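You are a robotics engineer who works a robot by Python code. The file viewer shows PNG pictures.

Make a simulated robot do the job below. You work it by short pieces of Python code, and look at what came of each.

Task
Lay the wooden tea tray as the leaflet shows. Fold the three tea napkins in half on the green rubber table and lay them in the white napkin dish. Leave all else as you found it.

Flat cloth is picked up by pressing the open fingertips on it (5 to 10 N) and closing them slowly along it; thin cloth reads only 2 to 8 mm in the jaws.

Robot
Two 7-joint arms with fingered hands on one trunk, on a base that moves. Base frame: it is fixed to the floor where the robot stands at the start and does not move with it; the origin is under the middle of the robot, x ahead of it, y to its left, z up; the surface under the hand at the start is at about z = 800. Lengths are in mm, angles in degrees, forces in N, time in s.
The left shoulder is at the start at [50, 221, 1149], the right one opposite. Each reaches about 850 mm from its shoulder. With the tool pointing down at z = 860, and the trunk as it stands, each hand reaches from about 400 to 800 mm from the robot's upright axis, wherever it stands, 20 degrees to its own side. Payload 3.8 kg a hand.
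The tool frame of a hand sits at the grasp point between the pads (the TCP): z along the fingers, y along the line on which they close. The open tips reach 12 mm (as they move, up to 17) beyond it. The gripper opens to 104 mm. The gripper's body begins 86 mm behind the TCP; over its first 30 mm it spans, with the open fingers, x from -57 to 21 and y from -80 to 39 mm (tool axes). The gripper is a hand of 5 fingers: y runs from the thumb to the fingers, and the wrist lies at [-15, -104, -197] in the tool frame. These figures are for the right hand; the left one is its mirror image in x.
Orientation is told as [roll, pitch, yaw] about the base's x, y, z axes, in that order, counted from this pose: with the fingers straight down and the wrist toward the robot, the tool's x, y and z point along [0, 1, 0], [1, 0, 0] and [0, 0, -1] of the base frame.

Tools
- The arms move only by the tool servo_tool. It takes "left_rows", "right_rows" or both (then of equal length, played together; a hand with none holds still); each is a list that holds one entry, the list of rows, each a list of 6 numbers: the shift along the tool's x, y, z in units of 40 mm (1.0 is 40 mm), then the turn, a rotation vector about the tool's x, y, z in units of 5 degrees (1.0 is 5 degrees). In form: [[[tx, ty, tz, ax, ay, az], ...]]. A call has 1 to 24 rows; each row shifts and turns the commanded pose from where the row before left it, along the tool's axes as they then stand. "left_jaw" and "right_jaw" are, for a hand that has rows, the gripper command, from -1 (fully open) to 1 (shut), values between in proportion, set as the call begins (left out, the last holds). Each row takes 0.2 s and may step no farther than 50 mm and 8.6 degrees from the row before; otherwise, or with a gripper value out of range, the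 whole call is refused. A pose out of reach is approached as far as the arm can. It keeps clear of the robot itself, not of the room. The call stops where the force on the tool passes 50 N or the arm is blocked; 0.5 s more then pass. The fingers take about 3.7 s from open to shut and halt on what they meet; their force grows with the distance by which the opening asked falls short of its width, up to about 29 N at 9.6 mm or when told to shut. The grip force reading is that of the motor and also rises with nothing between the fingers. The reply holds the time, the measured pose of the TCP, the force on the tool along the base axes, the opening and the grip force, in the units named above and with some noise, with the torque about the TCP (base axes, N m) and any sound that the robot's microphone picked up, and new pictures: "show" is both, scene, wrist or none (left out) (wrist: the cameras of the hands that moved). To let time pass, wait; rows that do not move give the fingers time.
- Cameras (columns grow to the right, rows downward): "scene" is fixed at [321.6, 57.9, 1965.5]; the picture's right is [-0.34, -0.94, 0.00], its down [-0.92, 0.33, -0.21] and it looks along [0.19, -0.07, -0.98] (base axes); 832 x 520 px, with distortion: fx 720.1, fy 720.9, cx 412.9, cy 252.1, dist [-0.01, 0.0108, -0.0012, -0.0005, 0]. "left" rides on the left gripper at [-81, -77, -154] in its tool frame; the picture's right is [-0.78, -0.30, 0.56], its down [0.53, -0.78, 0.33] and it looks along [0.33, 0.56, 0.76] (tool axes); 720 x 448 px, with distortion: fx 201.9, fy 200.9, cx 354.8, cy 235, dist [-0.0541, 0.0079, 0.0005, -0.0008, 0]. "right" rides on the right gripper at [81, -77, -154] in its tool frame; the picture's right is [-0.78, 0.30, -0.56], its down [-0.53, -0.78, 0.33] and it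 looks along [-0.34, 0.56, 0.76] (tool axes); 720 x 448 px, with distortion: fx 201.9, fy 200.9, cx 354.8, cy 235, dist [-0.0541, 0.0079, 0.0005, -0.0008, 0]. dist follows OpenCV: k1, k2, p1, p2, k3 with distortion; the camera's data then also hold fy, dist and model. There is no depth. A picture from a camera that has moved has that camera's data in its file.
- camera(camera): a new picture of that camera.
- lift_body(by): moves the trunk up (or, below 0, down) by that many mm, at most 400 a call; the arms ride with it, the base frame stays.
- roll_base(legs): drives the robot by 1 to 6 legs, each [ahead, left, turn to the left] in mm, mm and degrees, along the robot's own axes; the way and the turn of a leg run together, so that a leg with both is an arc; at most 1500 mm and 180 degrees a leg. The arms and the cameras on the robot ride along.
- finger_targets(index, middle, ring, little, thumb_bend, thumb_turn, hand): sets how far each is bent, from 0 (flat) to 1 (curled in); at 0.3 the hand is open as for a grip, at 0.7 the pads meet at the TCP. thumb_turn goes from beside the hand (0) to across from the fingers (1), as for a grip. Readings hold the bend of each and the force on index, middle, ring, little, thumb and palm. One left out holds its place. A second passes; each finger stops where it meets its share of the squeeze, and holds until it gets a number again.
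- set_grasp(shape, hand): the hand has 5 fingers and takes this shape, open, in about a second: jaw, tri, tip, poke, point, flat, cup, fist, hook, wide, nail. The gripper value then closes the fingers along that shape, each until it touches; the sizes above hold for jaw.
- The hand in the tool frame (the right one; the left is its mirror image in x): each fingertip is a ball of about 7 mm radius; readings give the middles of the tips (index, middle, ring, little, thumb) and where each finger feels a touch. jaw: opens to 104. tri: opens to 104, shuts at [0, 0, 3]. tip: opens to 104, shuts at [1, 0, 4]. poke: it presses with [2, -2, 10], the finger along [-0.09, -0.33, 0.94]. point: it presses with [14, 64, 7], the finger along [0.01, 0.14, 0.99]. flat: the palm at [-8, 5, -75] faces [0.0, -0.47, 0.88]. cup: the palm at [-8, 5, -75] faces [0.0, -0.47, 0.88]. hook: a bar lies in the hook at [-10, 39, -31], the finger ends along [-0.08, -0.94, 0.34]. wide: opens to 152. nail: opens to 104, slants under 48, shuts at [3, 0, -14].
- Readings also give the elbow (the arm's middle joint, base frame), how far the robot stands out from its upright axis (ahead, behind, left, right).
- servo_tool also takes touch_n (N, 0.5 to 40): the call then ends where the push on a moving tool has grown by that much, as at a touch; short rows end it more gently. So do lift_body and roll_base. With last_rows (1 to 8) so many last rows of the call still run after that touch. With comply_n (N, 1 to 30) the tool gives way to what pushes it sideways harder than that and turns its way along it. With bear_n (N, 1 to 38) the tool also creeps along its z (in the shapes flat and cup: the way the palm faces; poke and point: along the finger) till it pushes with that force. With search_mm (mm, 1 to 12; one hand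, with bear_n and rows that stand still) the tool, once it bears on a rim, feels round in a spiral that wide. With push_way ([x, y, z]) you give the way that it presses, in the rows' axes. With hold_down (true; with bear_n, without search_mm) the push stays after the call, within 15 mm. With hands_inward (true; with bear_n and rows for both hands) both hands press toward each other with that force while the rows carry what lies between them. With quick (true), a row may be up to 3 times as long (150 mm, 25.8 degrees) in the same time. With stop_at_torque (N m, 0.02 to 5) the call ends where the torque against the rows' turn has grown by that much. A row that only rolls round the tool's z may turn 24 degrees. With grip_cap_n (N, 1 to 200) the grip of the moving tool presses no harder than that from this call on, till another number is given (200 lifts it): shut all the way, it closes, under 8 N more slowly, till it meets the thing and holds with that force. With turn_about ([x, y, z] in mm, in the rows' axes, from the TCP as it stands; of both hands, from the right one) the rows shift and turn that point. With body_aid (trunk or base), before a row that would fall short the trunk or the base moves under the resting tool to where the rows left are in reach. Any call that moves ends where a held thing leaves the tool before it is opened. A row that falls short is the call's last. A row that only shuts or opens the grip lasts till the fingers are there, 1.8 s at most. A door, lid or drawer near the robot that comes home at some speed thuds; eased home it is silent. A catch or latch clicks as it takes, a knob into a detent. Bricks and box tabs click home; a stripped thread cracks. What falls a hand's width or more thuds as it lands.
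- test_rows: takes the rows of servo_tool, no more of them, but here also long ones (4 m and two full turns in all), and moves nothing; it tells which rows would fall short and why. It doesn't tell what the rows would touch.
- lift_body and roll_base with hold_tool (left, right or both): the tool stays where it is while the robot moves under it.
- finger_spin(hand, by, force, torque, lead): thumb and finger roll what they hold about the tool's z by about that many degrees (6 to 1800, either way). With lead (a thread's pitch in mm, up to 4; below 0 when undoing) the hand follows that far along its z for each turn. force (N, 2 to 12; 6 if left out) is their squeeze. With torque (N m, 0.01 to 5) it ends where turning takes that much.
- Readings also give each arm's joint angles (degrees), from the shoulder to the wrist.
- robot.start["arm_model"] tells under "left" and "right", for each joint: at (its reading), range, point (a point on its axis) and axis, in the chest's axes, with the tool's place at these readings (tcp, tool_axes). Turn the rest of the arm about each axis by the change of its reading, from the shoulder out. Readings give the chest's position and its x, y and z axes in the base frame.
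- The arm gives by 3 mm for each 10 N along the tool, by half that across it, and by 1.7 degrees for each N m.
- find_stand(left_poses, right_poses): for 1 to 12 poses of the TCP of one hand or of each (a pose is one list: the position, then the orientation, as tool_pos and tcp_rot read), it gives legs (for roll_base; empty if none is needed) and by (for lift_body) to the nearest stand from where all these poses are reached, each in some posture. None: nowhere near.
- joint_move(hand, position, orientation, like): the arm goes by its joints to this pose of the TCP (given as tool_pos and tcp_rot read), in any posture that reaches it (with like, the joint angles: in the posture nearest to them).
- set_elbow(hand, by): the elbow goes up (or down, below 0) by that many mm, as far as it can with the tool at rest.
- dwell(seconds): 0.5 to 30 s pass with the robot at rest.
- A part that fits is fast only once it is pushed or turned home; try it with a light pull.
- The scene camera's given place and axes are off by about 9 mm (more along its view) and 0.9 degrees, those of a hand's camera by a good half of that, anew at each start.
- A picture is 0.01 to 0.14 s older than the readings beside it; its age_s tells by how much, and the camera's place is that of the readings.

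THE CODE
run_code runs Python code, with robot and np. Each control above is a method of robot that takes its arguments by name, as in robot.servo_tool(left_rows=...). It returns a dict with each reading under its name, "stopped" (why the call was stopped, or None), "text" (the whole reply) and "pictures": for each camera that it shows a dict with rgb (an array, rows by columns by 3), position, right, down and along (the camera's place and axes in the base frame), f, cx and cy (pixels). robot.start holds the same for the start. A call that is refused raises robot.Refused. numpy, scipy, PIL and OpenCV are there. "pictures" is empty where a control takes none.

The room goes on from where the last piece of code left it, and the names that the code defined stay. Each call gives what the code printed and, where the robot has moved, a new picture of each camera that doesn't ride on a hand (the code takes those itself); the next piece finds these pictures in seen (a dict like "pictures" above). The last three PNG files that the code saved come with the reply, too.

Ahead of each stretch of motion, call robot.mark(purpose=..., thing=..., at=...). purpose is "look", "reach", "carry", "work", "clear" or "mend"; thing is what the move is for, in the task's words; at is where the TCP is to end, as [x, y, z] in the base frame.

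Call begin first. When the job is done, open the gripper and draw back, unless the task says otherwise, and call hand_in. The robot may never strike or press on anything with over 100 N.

Request:
begin()

```text
The code runs in /workdir/runs/start0.
t: 0.0
left_tool_pos: [459.1, -28.1, 1004.1]
left_tcp_rot: [0.1, 0.3, 0.3]
left_wrist_force: [0.0, 0.0, 0.0]
left_torque: [0.0, 0.0, 0.0]
left_width: 103.7
left_grasp_force: 0.1
left_shape: jaw
left_bend: [0.3, 0.3, 0.3, 0.3, 0.3, 0.97]
left_finger forces: [0.0, 0.0, 0.0, 0.0, 0.1, 0.0]
left_fingertips: [[-5.7, 57.8, 3.5], [10.6, 59.2, 3.8], [28.2, 60.0, 0.4], [43.4, 57.4, -19.5], [0.1, -59.3, 2.6]]
left_joint angles: [97.0, 23.4, -80.2, 113.8, 55.9, -97.8, 85.3]
left_elbow: [328.8, 310.0, 1150.0]
right_tool_pos: [320.8, -418.1, 925.8]
right_tcp_rot: [-0.4, -0.2, 0.3]
right_wrist_force: [0.0, 0.0, 0.0]
right_torque: [0.0, 0.0, 0.0]
right_width: 103.7
right_grasp_force: 0.0
right_shape: jaw
right_bend: [0.3, 0.3, 0.3, 0.3, 0.3, 0.97]
right_finger forces: [0.0, 0.0, 0.1, 0.0, 0.0, 0.0]
right_fingertips: [[6.0, 58.1, 3.0], [-10.9, 58.5, 4.6], [-28.1, 58.7, -0.1], [-42.4, 57.1, -18.2], [0.5, -59.5, 1.6]]
right_joint angles: [23.0, 146.6, -54.3, 140.1, 54.3, 0.6, 64.4]
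right_elbow: [7.0, -402.1, 1376.0]
trunk travel left (down, up): [-227.0, 229.0]
robot x, y, heading: [0.7, 0.2, -0.1]
stands out: [540.0, 320.0, 360.0, 480.0]
chest position: [10.5, -0.2, 1154.2]
chest axes: [[0.9903, 0.0, -0.1387], [0.0, 1.0, 0.0001], [0.1387, -0.0001, 0.9903]]
at 0 s; pictures: scene
```

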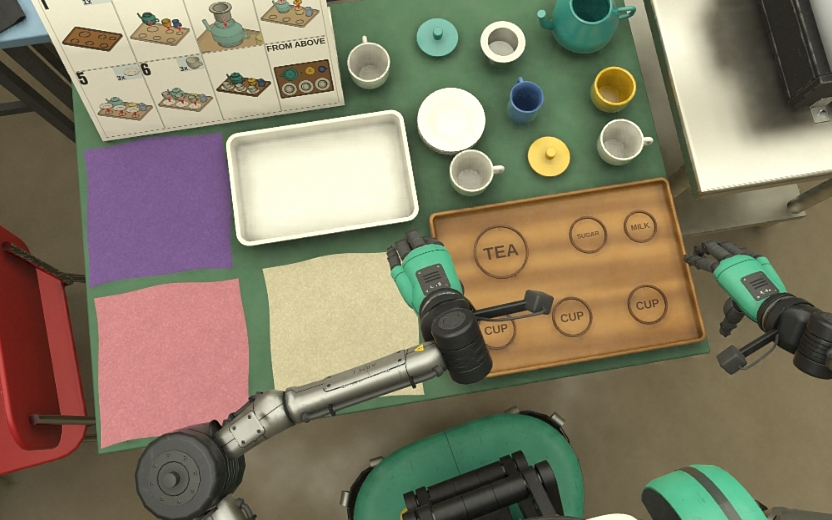

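```python
import cv2, json
from PIL import Image
print(robot.start.keys())
print(robot.start['pictures'].keys())
P={}
for c in ['scene','left','right']:
    r=robot.camera(camera=c)
    P[c]=r['pictures'][c]
    print(c,{k:v for k,v in P[c].items() if k!='rgb'})
im=Image.fromarray(P['scene']['rgb'])
im.crop((20,0,360,150)).resize((1700,750),Image.LANCZOS).save('a.png')
Image.fromarray(P['left']['rgb']).resize((1440,896),Image.LANCZOS).save('b.png')
Image.fromarray(P['right']['rgb']).resize((1440,896),Image.LANCZOS).save('c.png')
print(json.dumps(robot.start['arm_model'],default=lambda x:np.array(x).tolist()))
```

```text
dict_keys(['stopped', 'text', 't', 'left_tool_pos', 'left_tcp_rot', 'left_wrist_force', 'left_torque', 'left_width', 'left_grasp_force', 'left_shape', 'left_bend', 'left_finger forces', 'left_fingertips', 'left_joint angles', 'left_elbow', 'right_tool_pos', 'right_tcp_rot', 'right_wrist_force', 'right_torque', 'right_width', 'right_grasp_force', 'right_shape', 'right_bend', 'right_finger forces', 'right_fingertips', 'right_joint angles', 'right_elbow', 'trunk travel left (down, up)', 'robot x, y, heading', 'stands out', 'chest position', 'chest axes', 'pictures', 'arm_model'])
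dict_keys(['scene', 'right', 'left'])
scene {'position': array([ 321.6,   57.9, 1965.5]), 'right': array([-0.3407, -0.9402,  0.    ]), 'down': array([-0.9198,  0.3333, -0.207 ]), 'along': array([ 0.1946, -0.0705, -0.9783]), 'f': 720.1, 'cx': 412.9, 'cy': 252.1, 'fy': 720.9, 'dist': array([-0.01  ,  0.0108, -0.0012, -0.0005,  0.    ]), 'model': 'radial', 'age_s': 0.086}
left {'position': array([ 383.3, -110.4, 1159. ]), 'right': array([-0.2947, -0.7763, -0.5573]), 'down': array([-0.7821,  0.531 , -0.326 ]), 'along': array([ 0.549 ,  0.3398, -0.7636]), 'f': 201.9, 'cx': 354.8, 'cy': 235.0, 'fy': 200.9, 'dist': array([-0.0541,  0.0079,  0.0005, -0.0008,  0.    ]), 'model': 'radial', 'age_s': 0.037}
right {'position': array([ 242.5, -336.1, 1079.2]), 'right': array([ 0.2989, -0.7708,  0.5626]), 'down': array([-0.7728, -0.5414, -0.3311]), 'along': array([ 0.5598, -0.3358, -0.7575]), 'f': 201.9, 'cx': 354.8, 'cy': 235.0, 'fy': 200.9, 'dist': array([-0.0541,  0.0079,  0.0005, -0.0008,  0.    ]), 'model': 'radial', 'age_s': 0.045}
{"left": {"at": [97.03, 23.36, -80.17, 113.84, 55.94, -97.83, 85.29], "range": [[-66.0, 170.0], [-23.0, 147.0], [-147.0, 147.0], [2.0, 144.0], [-164.0, 164.0], [-115.0, 115.0], [-172.0, 172.0]], "point": [[39.8, 152.2, 0.2], [39.8, 221.2, 0.2], [119.6, 255.9, 10.1], [316.7, 310.3, 39.5], [342.3, 206.5, 61.2], [335.0, -13.8, 95.5], [373.6, -13.5, 56.4]], "axis": [[0.0, -1.0, 0.0001], [-0.1226, 0.0001, 0.9925], [-0.9111, -0.3966, -0.1125], [0.188, -0.1569, -0.9696], [0.0327, 0.9876, -0.1534], [-0.7079, -0.0854, -0.7011], [-0.7034, -0.0041, 0.7108]], "slides": [false, false, false, false, false, false, false], "tcp": [465.0, -28.0, -86.0], "tool_axes": [[-0.0052, 1.0, 0.0006], [0.991, 0.0051, 0.134], [0.134, 0.0013, -0.991]]}, "right": {"at": [22.95, 146.58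, -54.28, 140.08, 54.28, 0.56, 64.41], "range": [[-66.0, 170.0], [-23.0, 147.0], [-147.0, 147.0], [2.0, 144.0], [-164.0, 164.0], [-115.0, 115.0], [-172.0, 172.0]], "point": [[39.7, -152.0, 0.2], [39.7, -221.0, 0.3], [11.2, -269.2, 67.6], [-34.3, -401.9, 219.2], [49.9, -429.0, 155.4], [207.4, -431.8, -2.4], [246.5, -432.0, -41.1]], "axis": [[0.0, -1.0, 0.0001], [-0.9208, 0.0, -0.3901], [-0.3256, -0.5507, 0.7685], [0.6221, 0.4873, 0.6128], [0.7066, -0.0124, -0.7075], [0.6369, -0.4244, 0.6436], [0.7096, -0.0036, -0.7046]], "slides": [false, false, false, false, false, false, false], "tcp": [338.9, -417.9, -182.8], "tool_axes": [[-0.0034, 1.0, -0.0085], [0.9898, 0.0046, 0.1426], [0.1427, -0.0079, -0.9897]]}}
at 0 s; pictures: a.png, b.png, c.png
```

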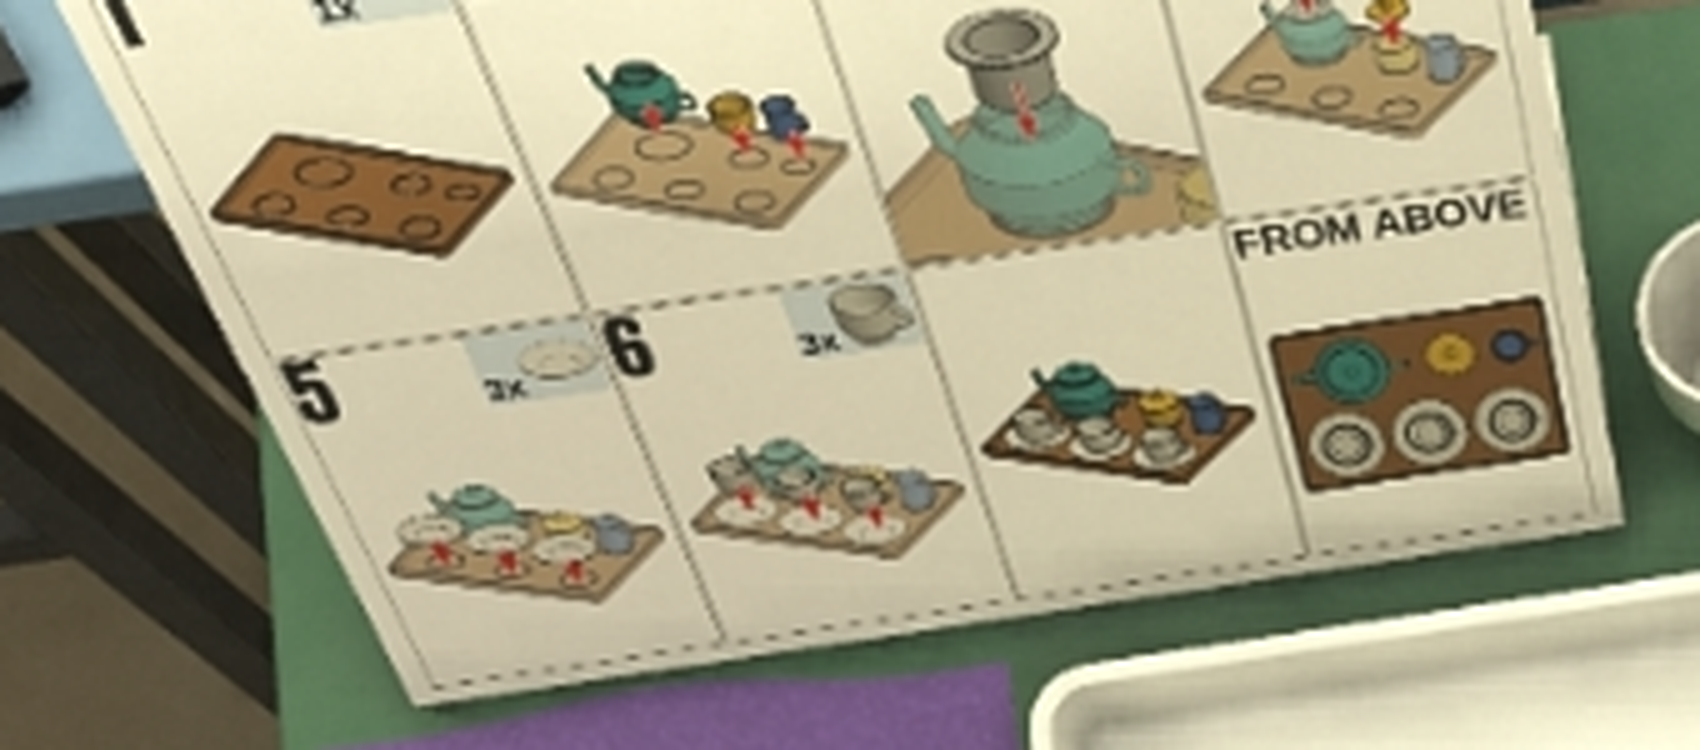

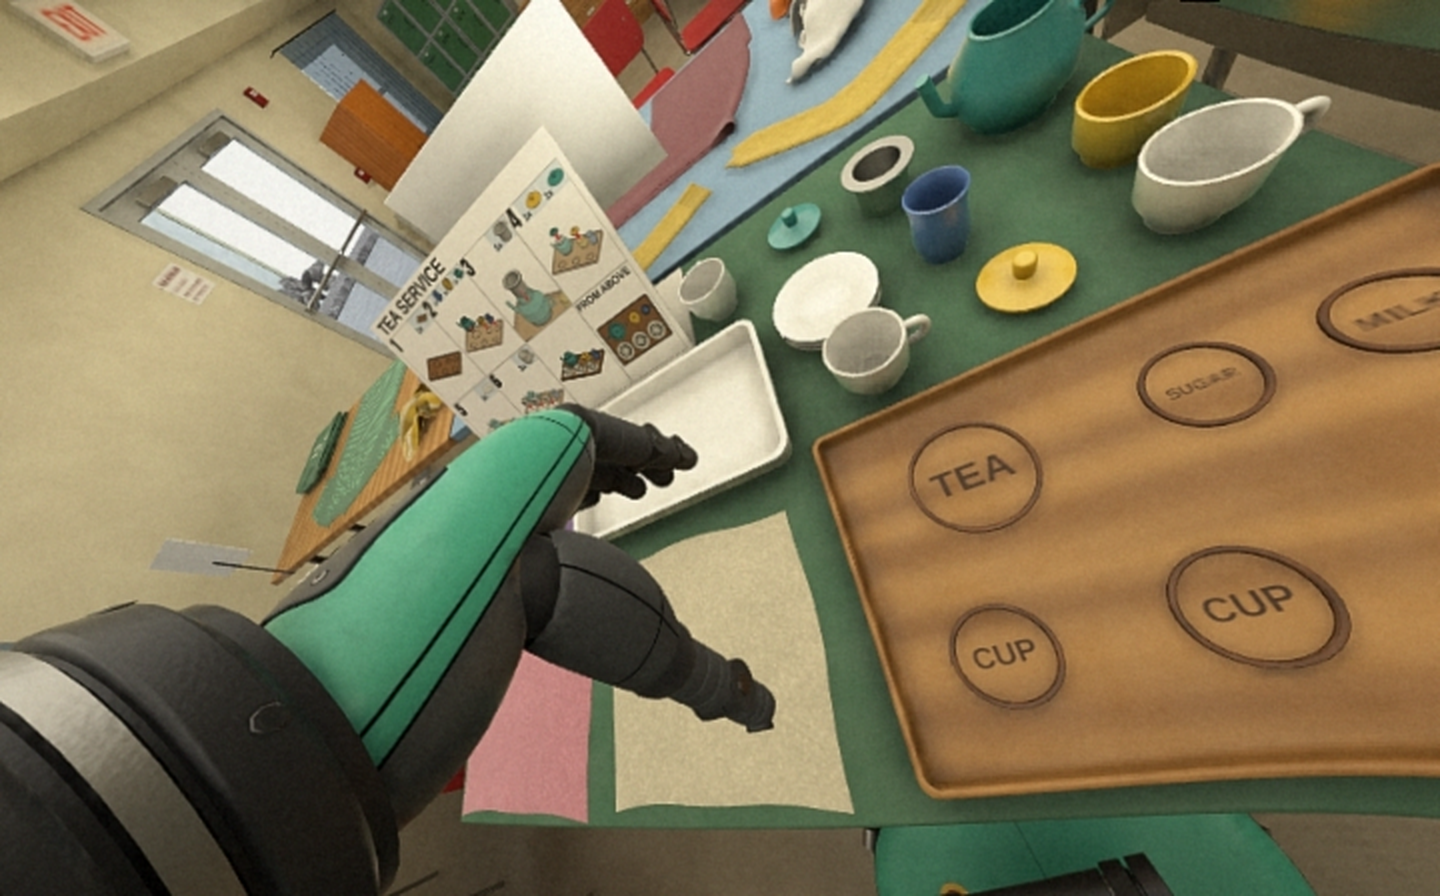

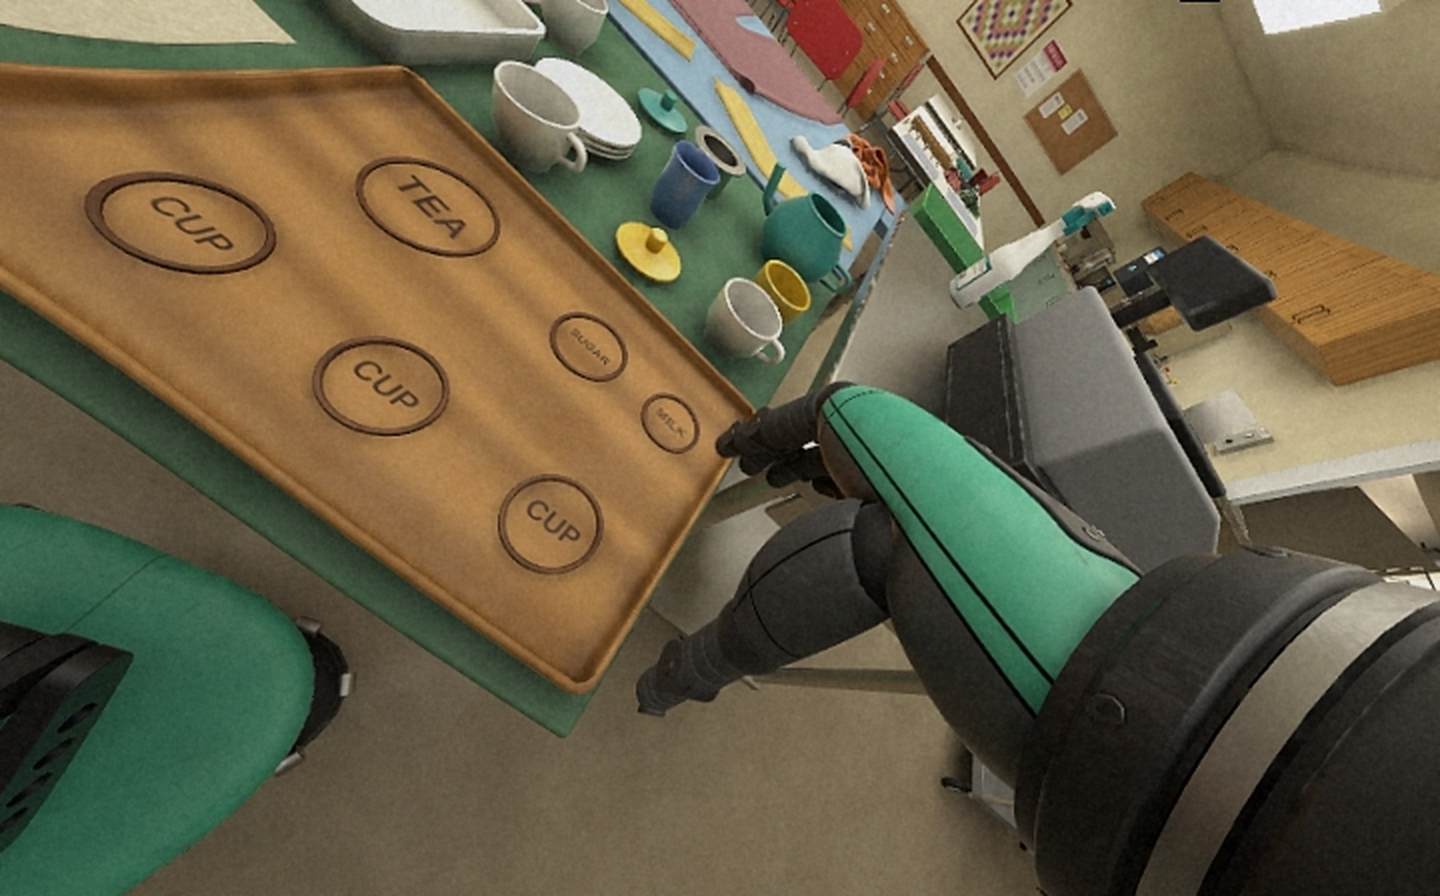

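```python
def grab(c,n=6):
    ims=[];
    for i in range(n):
        p=robot.camera(camera=c)['pictures'][c]; ims.append(p['rgb'].astype(np.float32))
    p=dict(p); p['rgb']=np.clip(np.mean(ims,0)+.5,0,255).astype(np.uint8); return p
P0={c:grab(c,10) for c in ['scene','left','right']}
def crop(p,box,s,name,grid=0):
    im=Image.fromarray(p['rgb'] if isinstance(p,dict) else p).crop(box); im=im.resize((int(im.width*s),int(im.height*s)),Image.BICUBIC)
    if grid:
        a=np.array(im)
        for u in range((box[0]//grid+1)*grid,box[2],grid):
            x=int((u+.5-box[0])*s); cv2.line(a,(x,0),(x,8),(255,0,0),1); cv2.putText(a,str(u),(x-12,20),0,.4,(255,0,0),1)
        for v in range((box[1]//grid+1)*grid,box[3],grid):
            y=int((v+.5-box[1])*s); cv2.line(a,(0,y),(8,y),(255,0,0),1); cv2.putText(a,str(v),(10,y+4),0,.4,(255,0,0),1)
        im=Image.fromarray(a)
    im.save(name)
crop(P0['left'],(175,55,365,230),7,'a.png')
crop(P0['scene'],(330,0,690,210),4.5,'b.png',20)
crop(P0['scene'],(150,0,350,120),8,'c.png')
print(robot.camera(camera='scene').get('t'))
```

```text
None
at 0 s; pictures: a.png, b.png, c.png
```

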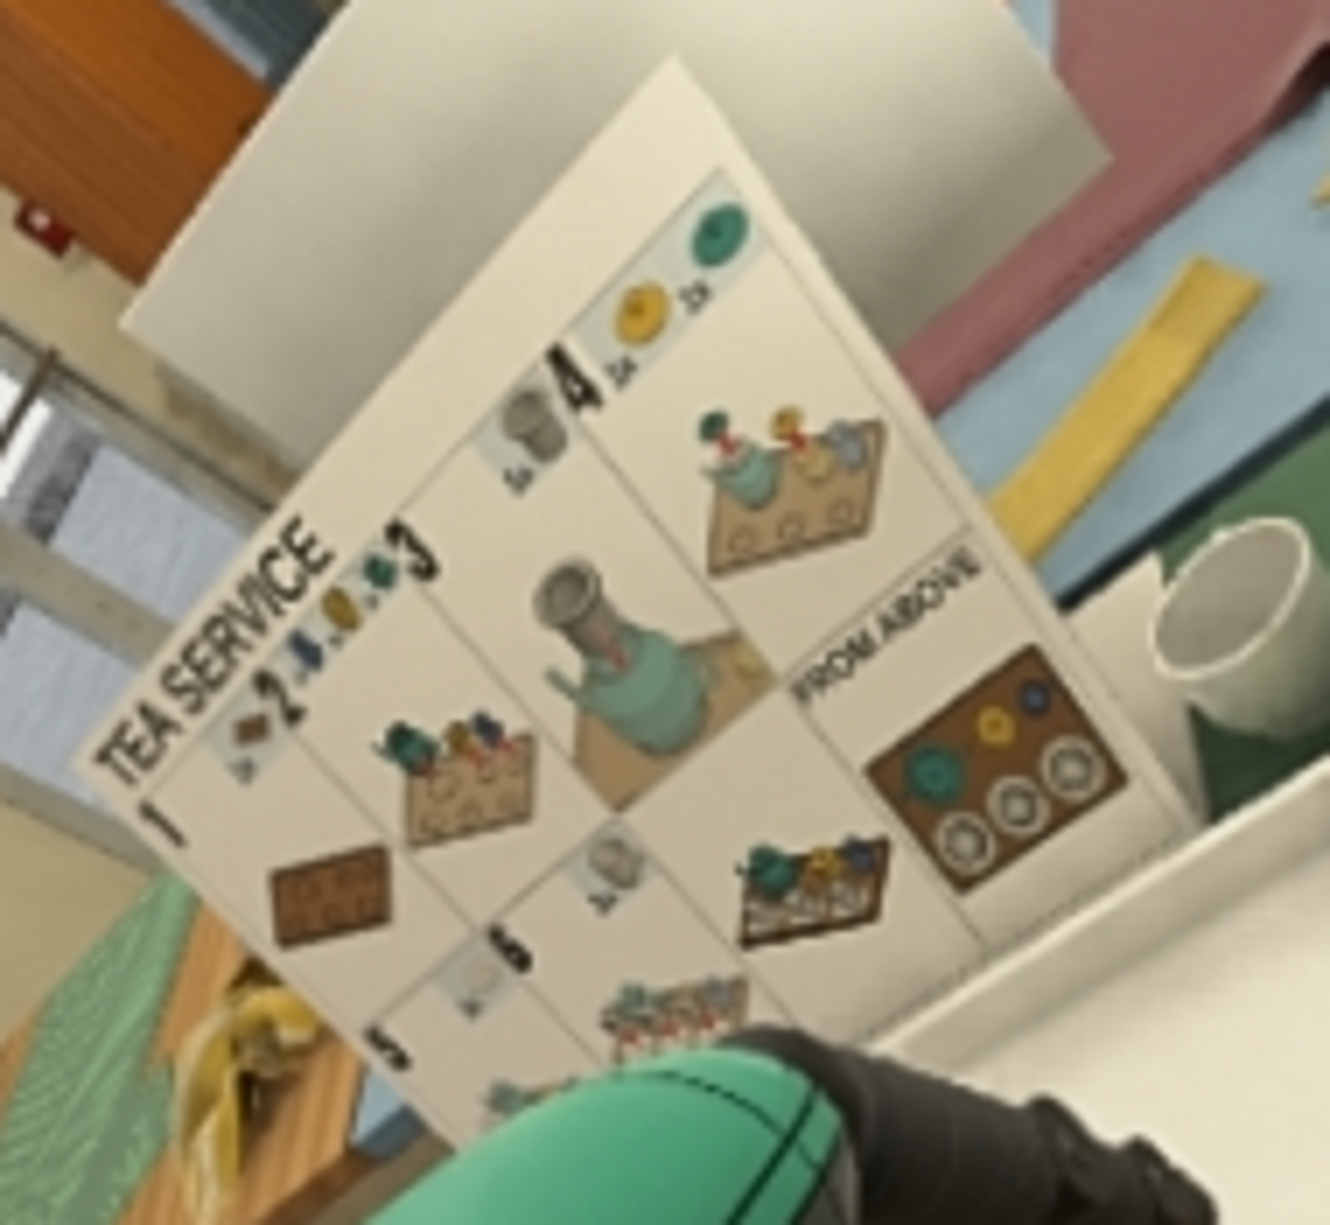

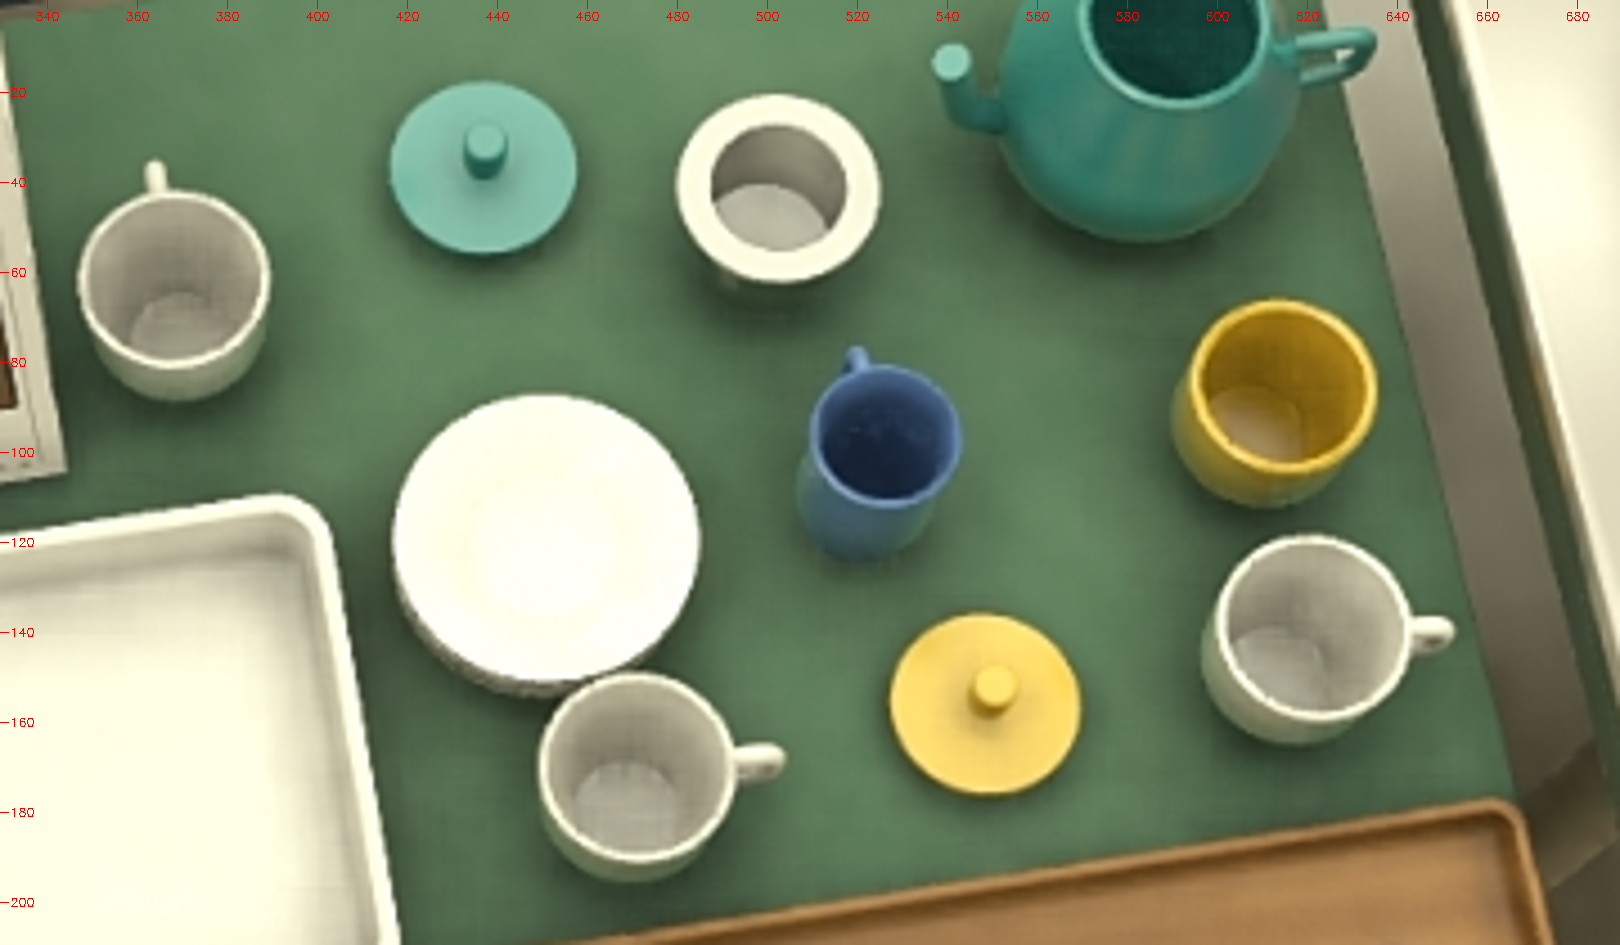

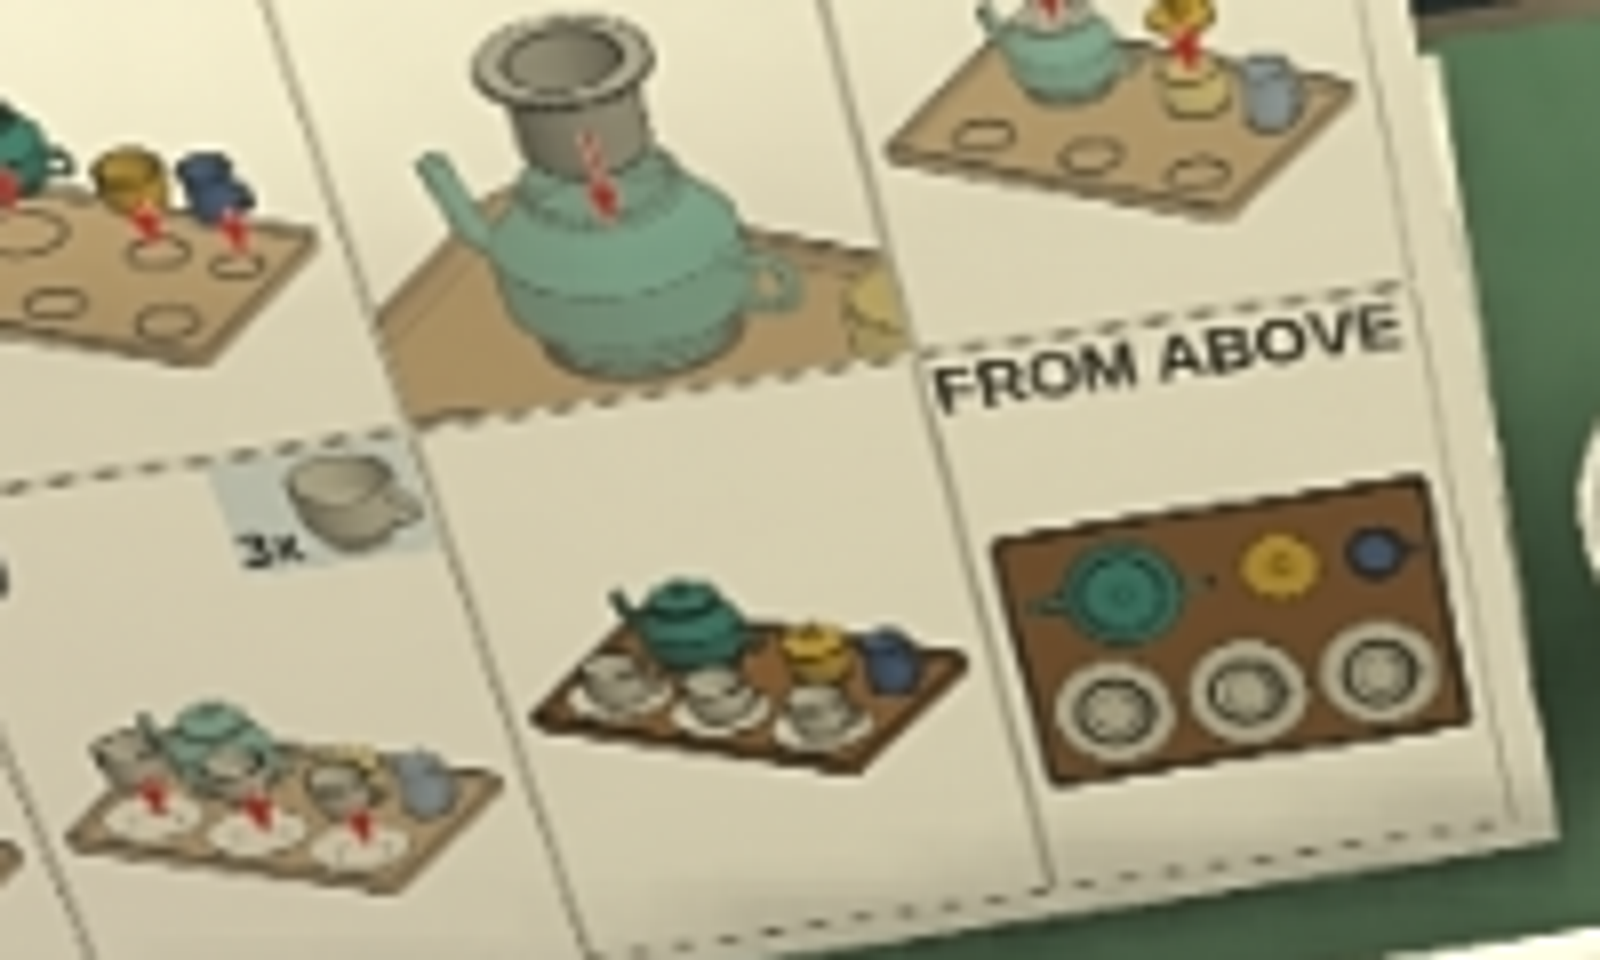

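```python
from scipy.spatial.transform import Rotation as Rot
from scipy.optimize import least_squares
def Kd(p): return np.array([[p['f'],0,p['cx']],[0,p['fy'],p['cy']],[0,0,1.]]),np.array(p['dist'],float)
def Rc(p):
    M=np.array([p['right'],p['down'],p['along']],float); U,_,Vt=np.linalg.svd(M); return U@Vt
def ray(p,uv):
    K,d=Kd(p); uv=np.array(uv,float).reshape(-1,1,2)
    n=cv2.undistortPointsIter(uv,K,d,None,None,(cv2.TERM_CRITERIA_COUNT|cv2.TERM_CRITERIA_EPS,100,1e-9)).reshape(-1,2)
    v=np.c_[n,np.ones(len(n))]@Rc(p); return v/np.linalg.norm(v,axis=1)[:,None]
def onz(p,uv,z):
    v=ray(p,uv); o=np.array(p['position'],float); X=o+v*((z-o[2])/v[:,2])[:,None]
    return X[0] if np.ndim(uv)==1 else X
def proj(p,X):
    X=np.array(X,float); one=X.ndim==1; X=X.reshape(-1,3)
    c=(X-np.array(p['position']))@Rc(p).T; x=c[:,0]/c[:,2]; y=c[:,1]/c[:,2]
    k1,k2,p1,p2,k3=p['dist']; r2=x*x+y*y; g=1+k1*r2+k2*r2*r2+k3*r2**3
    xd=x*g+2*p1*x*y+p2*(r2+2*x*x); yd=y*g+p1*(r2+2*y*y)+2*p2*x*y
    o=np.c_[p['f']*xd+p['cx'],p['fy']*yd+p['cy']]; return o[0] if one else o
def tri(obs):
    A=np.zeros((3,3));b=np.zeros(3)
    for p,uv in obs:
        v=ray(p,uv)[0]; M=np.eye(3)-np.outer(v,v); A+=M; b+=M@np.array(p['position'])
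    X=np.linalg.solve(A,b); return X,[np.round(proj(p,X)-np.array(uv),1) for p,uv in obs]
np.set_printoptions(precision=1,suppress=True,linewidth=160)
crop(P0['left'],(330,0,700,210),4.5,'a.png',20)
crop(P0['right'],(230,0,440,195),7,'b.png',20)
crop(P0['scene'],(380,170,780,400),4,'c.png',20)
```

```text
at 0 s; pictures: a.png, b.png, c.png
```

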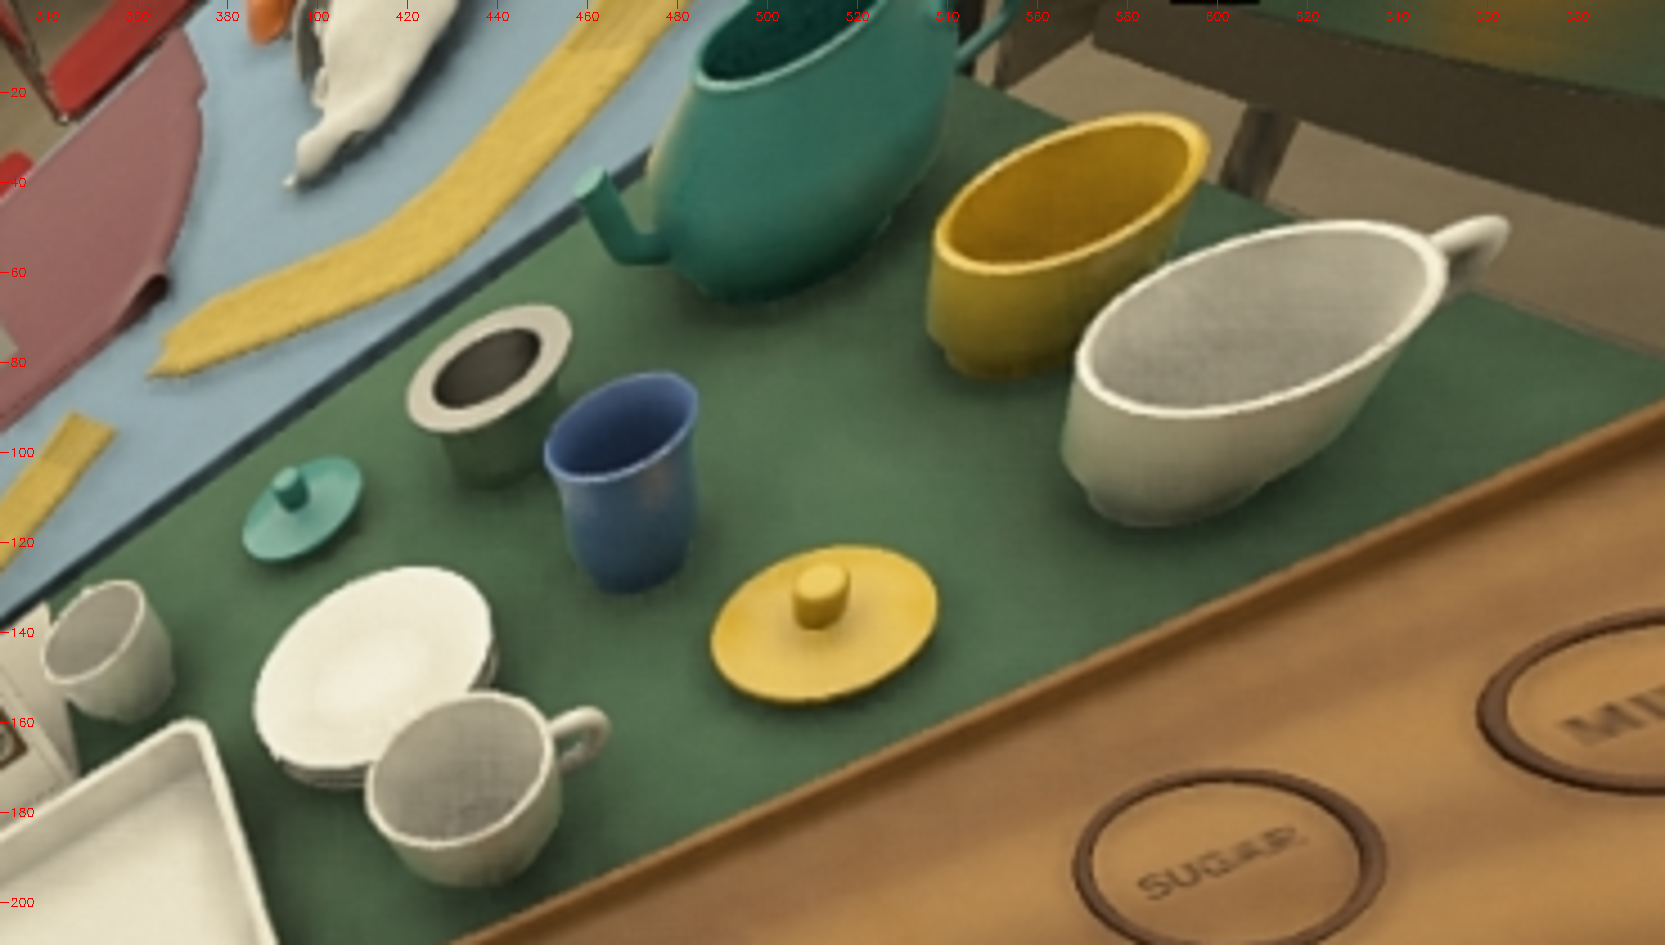

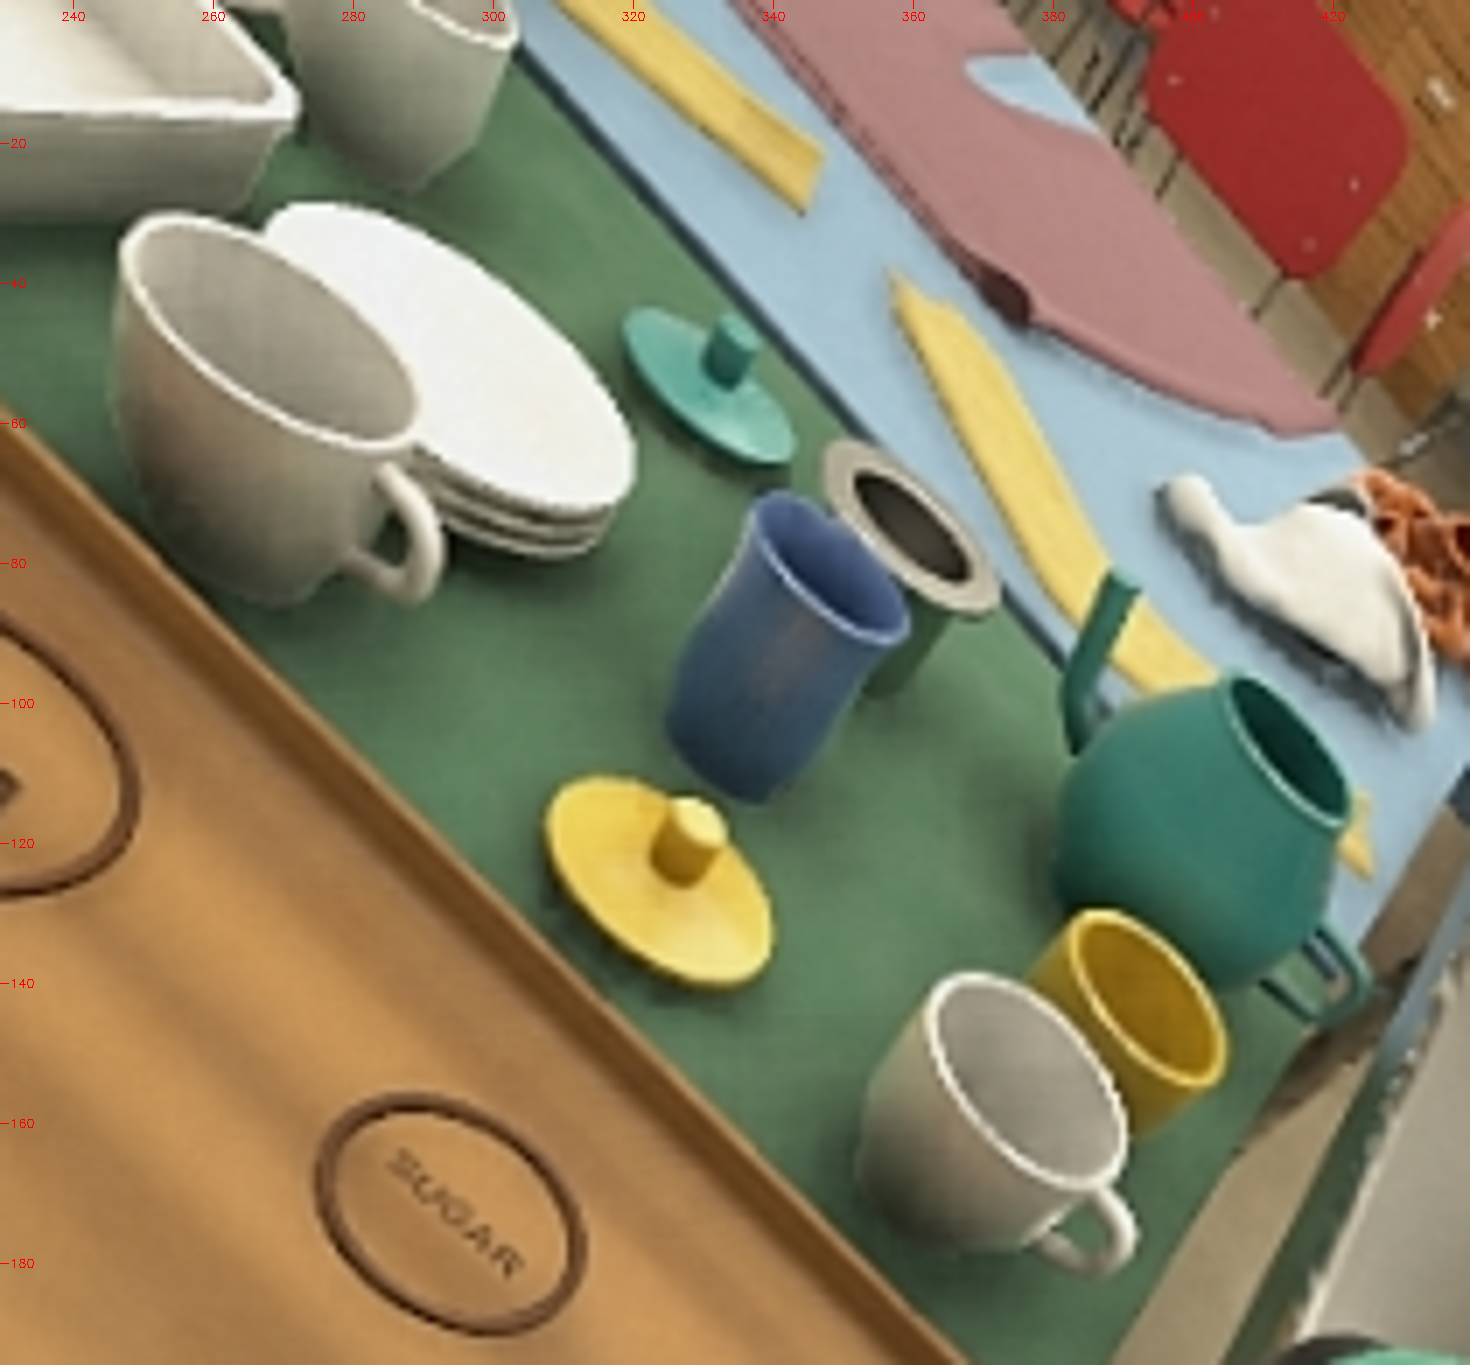

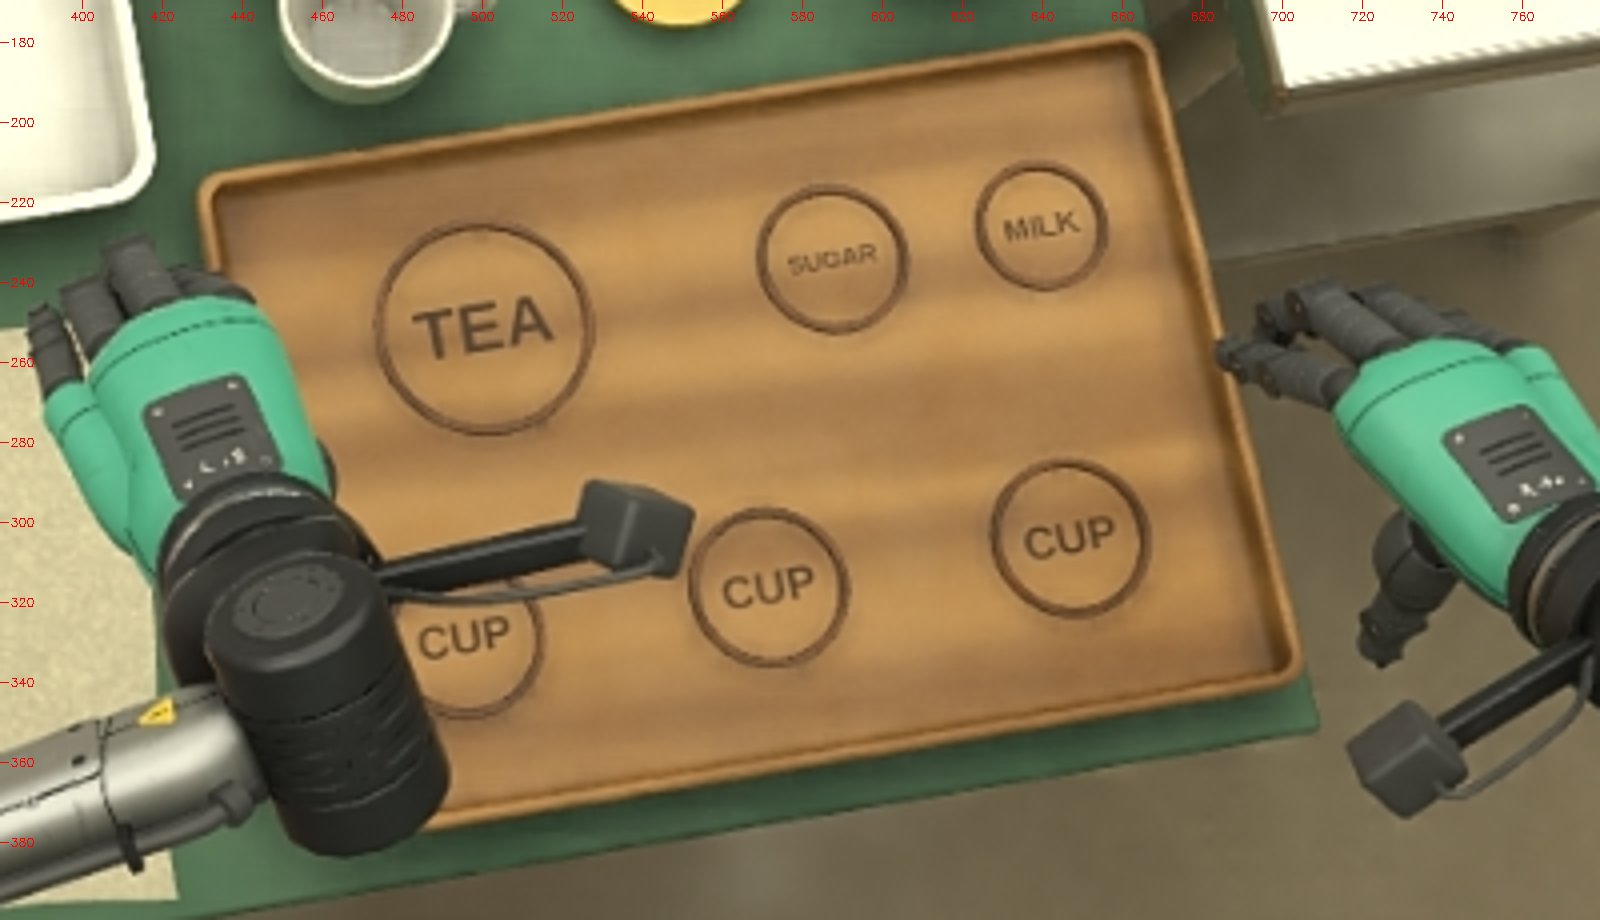

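```python
S,L,R=P0['scene'],P0['left'],P0['right']
def cs(box,s,x,y): return (box[0]+x/s-.5, box[1]+y/s-.5)
sb=lambda x,y:cs((330,0),4.5,x,y); lb=sb; rb=lambda x,y:cs((230,0),7,x,y); sc=lambda x,y:cs((380,170),4,x,y); h=lambda x,y:cs((0,0),2,x,y)
pts={'TEA':[(S,sc(485,329)),(L,h(975,476)),(R,h(428,206))],
'SUGAR':[(S,sc(832,259)),(L,h(1205,384)),(R,h(589,346))],
'MILK':[(S,sc(1042,226)),(R,h(670,423))],
'CUP1':[(S,sc(465,637)),(L,h(1006,655)),(R,h(183,223))],
'CUP2':[(S,sc(769,587)),(L,h(1253,605)),(R,h(383,386))],
'CUP3':[(S,sc(1070,538)),(R,h(551,523))],
'ylid':[(S,sb(995,686)),(L,lb(824,580)),(R,rb(697,820))],
'glid':[(S,sb(486,143)),(L,lb(288,477)),(R,rb(738,328))],
'spout':[(S,sb(951,62)),(L,lb(591,183)),(R,rb(1125,580))],
'strainer':[(S,sb(779,188)),(L,lb(488,368)),(R,rb(912,526))],
'milk':[(S,sb(886,436)),(L,lb(622,427)),(R,rb(828,568))],
'sugar':[(S,sb(1283,386)),(L,lb(1068,195)),(R,rb(1147,1000))],
'cupA':[(S,sb(637,768)),(L,lb(461,772)),(R,rb(270,333))],
'cupB':[(S,sb(1313,627)),(L,lb(1255,320)),(R,rb(1027,1082))],
'cupC':[(S,sb(175,279)),(L,lb(94,633))],
'saucer':[(S,sb(546,538)),(L,lb(374,668)),(R,rb(450,358))],
'pot':[(S,sb(1174,15)),(R,rb(1286,750))],
}
X0={}
for k,o in pts.items():
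    X,e=tri(o); X0[k]=X; print(k,X,e)
for hnd,p in (('left',L),('right',R)):
    st=robot.start
    print(hnd)
```

```text
TEA [ 496.4 -162.5  805.8] [array([1.9, 3.9]), array([-4.1, -3. ]), array([0.9, 1. ])]
SUGAR [ 476.2 -311.4  805.3] [array([3.3, 2.6]), array([-6.1, -3.6]), array([-1.8,  0.3])]
MILK [ 467.2 -402.7  797.1] [array([ 2. , -1.3]), array([-2.1, -0.5])]
CUP1 [ 378.  -108.5  809.5] [array([2.7, 5.7]), array([-4.6, -4.9]), array([ 3.1, -1.1])]
CUP2 [ 356.3 -233.6  808. ] [array([3.8, 4.4]), array([-8.8, -5.5]), array([-0.2, -1.7])]
CUP3 [ 342.7 -365.   775.8] [array([ 0.2, -0.3]), array([-0.5,  0.1])]
ylid [ 626.4 -299.6  829. ] [array([2. , 1.2]), array([-2.7, -2.4]), array([-1.7,  1.1])]
glid [ 898.  -195.3  827.8] [array([-0.5,  0.9]), array([-0.4, -1.7]), array([-0.7,  1. ])]
spout [ 844.2 -359.   879.6] [array([1. , 0.3]), array([-0.8, -2.9]), array([-1.9,  1.1])]
strainer [ 834.4 -290.2  844.8] [array([0.2, 0.7]), array([-0.8, -2.4]), array([-1.3,  1.2])]
milk [ 719.6 -285.9  864.3] [array([1.1, 1.1]), array([-1.9, -2.2]), array([-1.1,  1.4])]
sugar [ 693.8 -440.4  846.7] [array([2.7, 0.8]), array([-2.3, -2.9]), array([-2.3,  0.7])]
cupA [ 634.  -156.7  850.6] [array([0.7, 2.8]), array([-2.6, -2.6]), array([0.2, 2.3])]
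cupB [ 600.1 -411.6  852.8] [array([3.6, 1.5]), array([-4.6, -2.7]), array([-2.4,  0.5])]
cupC [876.9 -59.9 844.4] [array([-2. ,  1.6]), array([ 0.9, -1.5])]
saucer [ 738.3 -161.5  823.6] [array([0.2, 2.3]), array([-2., -2.]), array([0.1, 2. ])]
pot [ 830.9 -440.7  888.8] [array([ 1.3, -0.6]), array([-0.8, -0.3])]
left
right
at 0 s; pictures: none, as the robot has not moved
```

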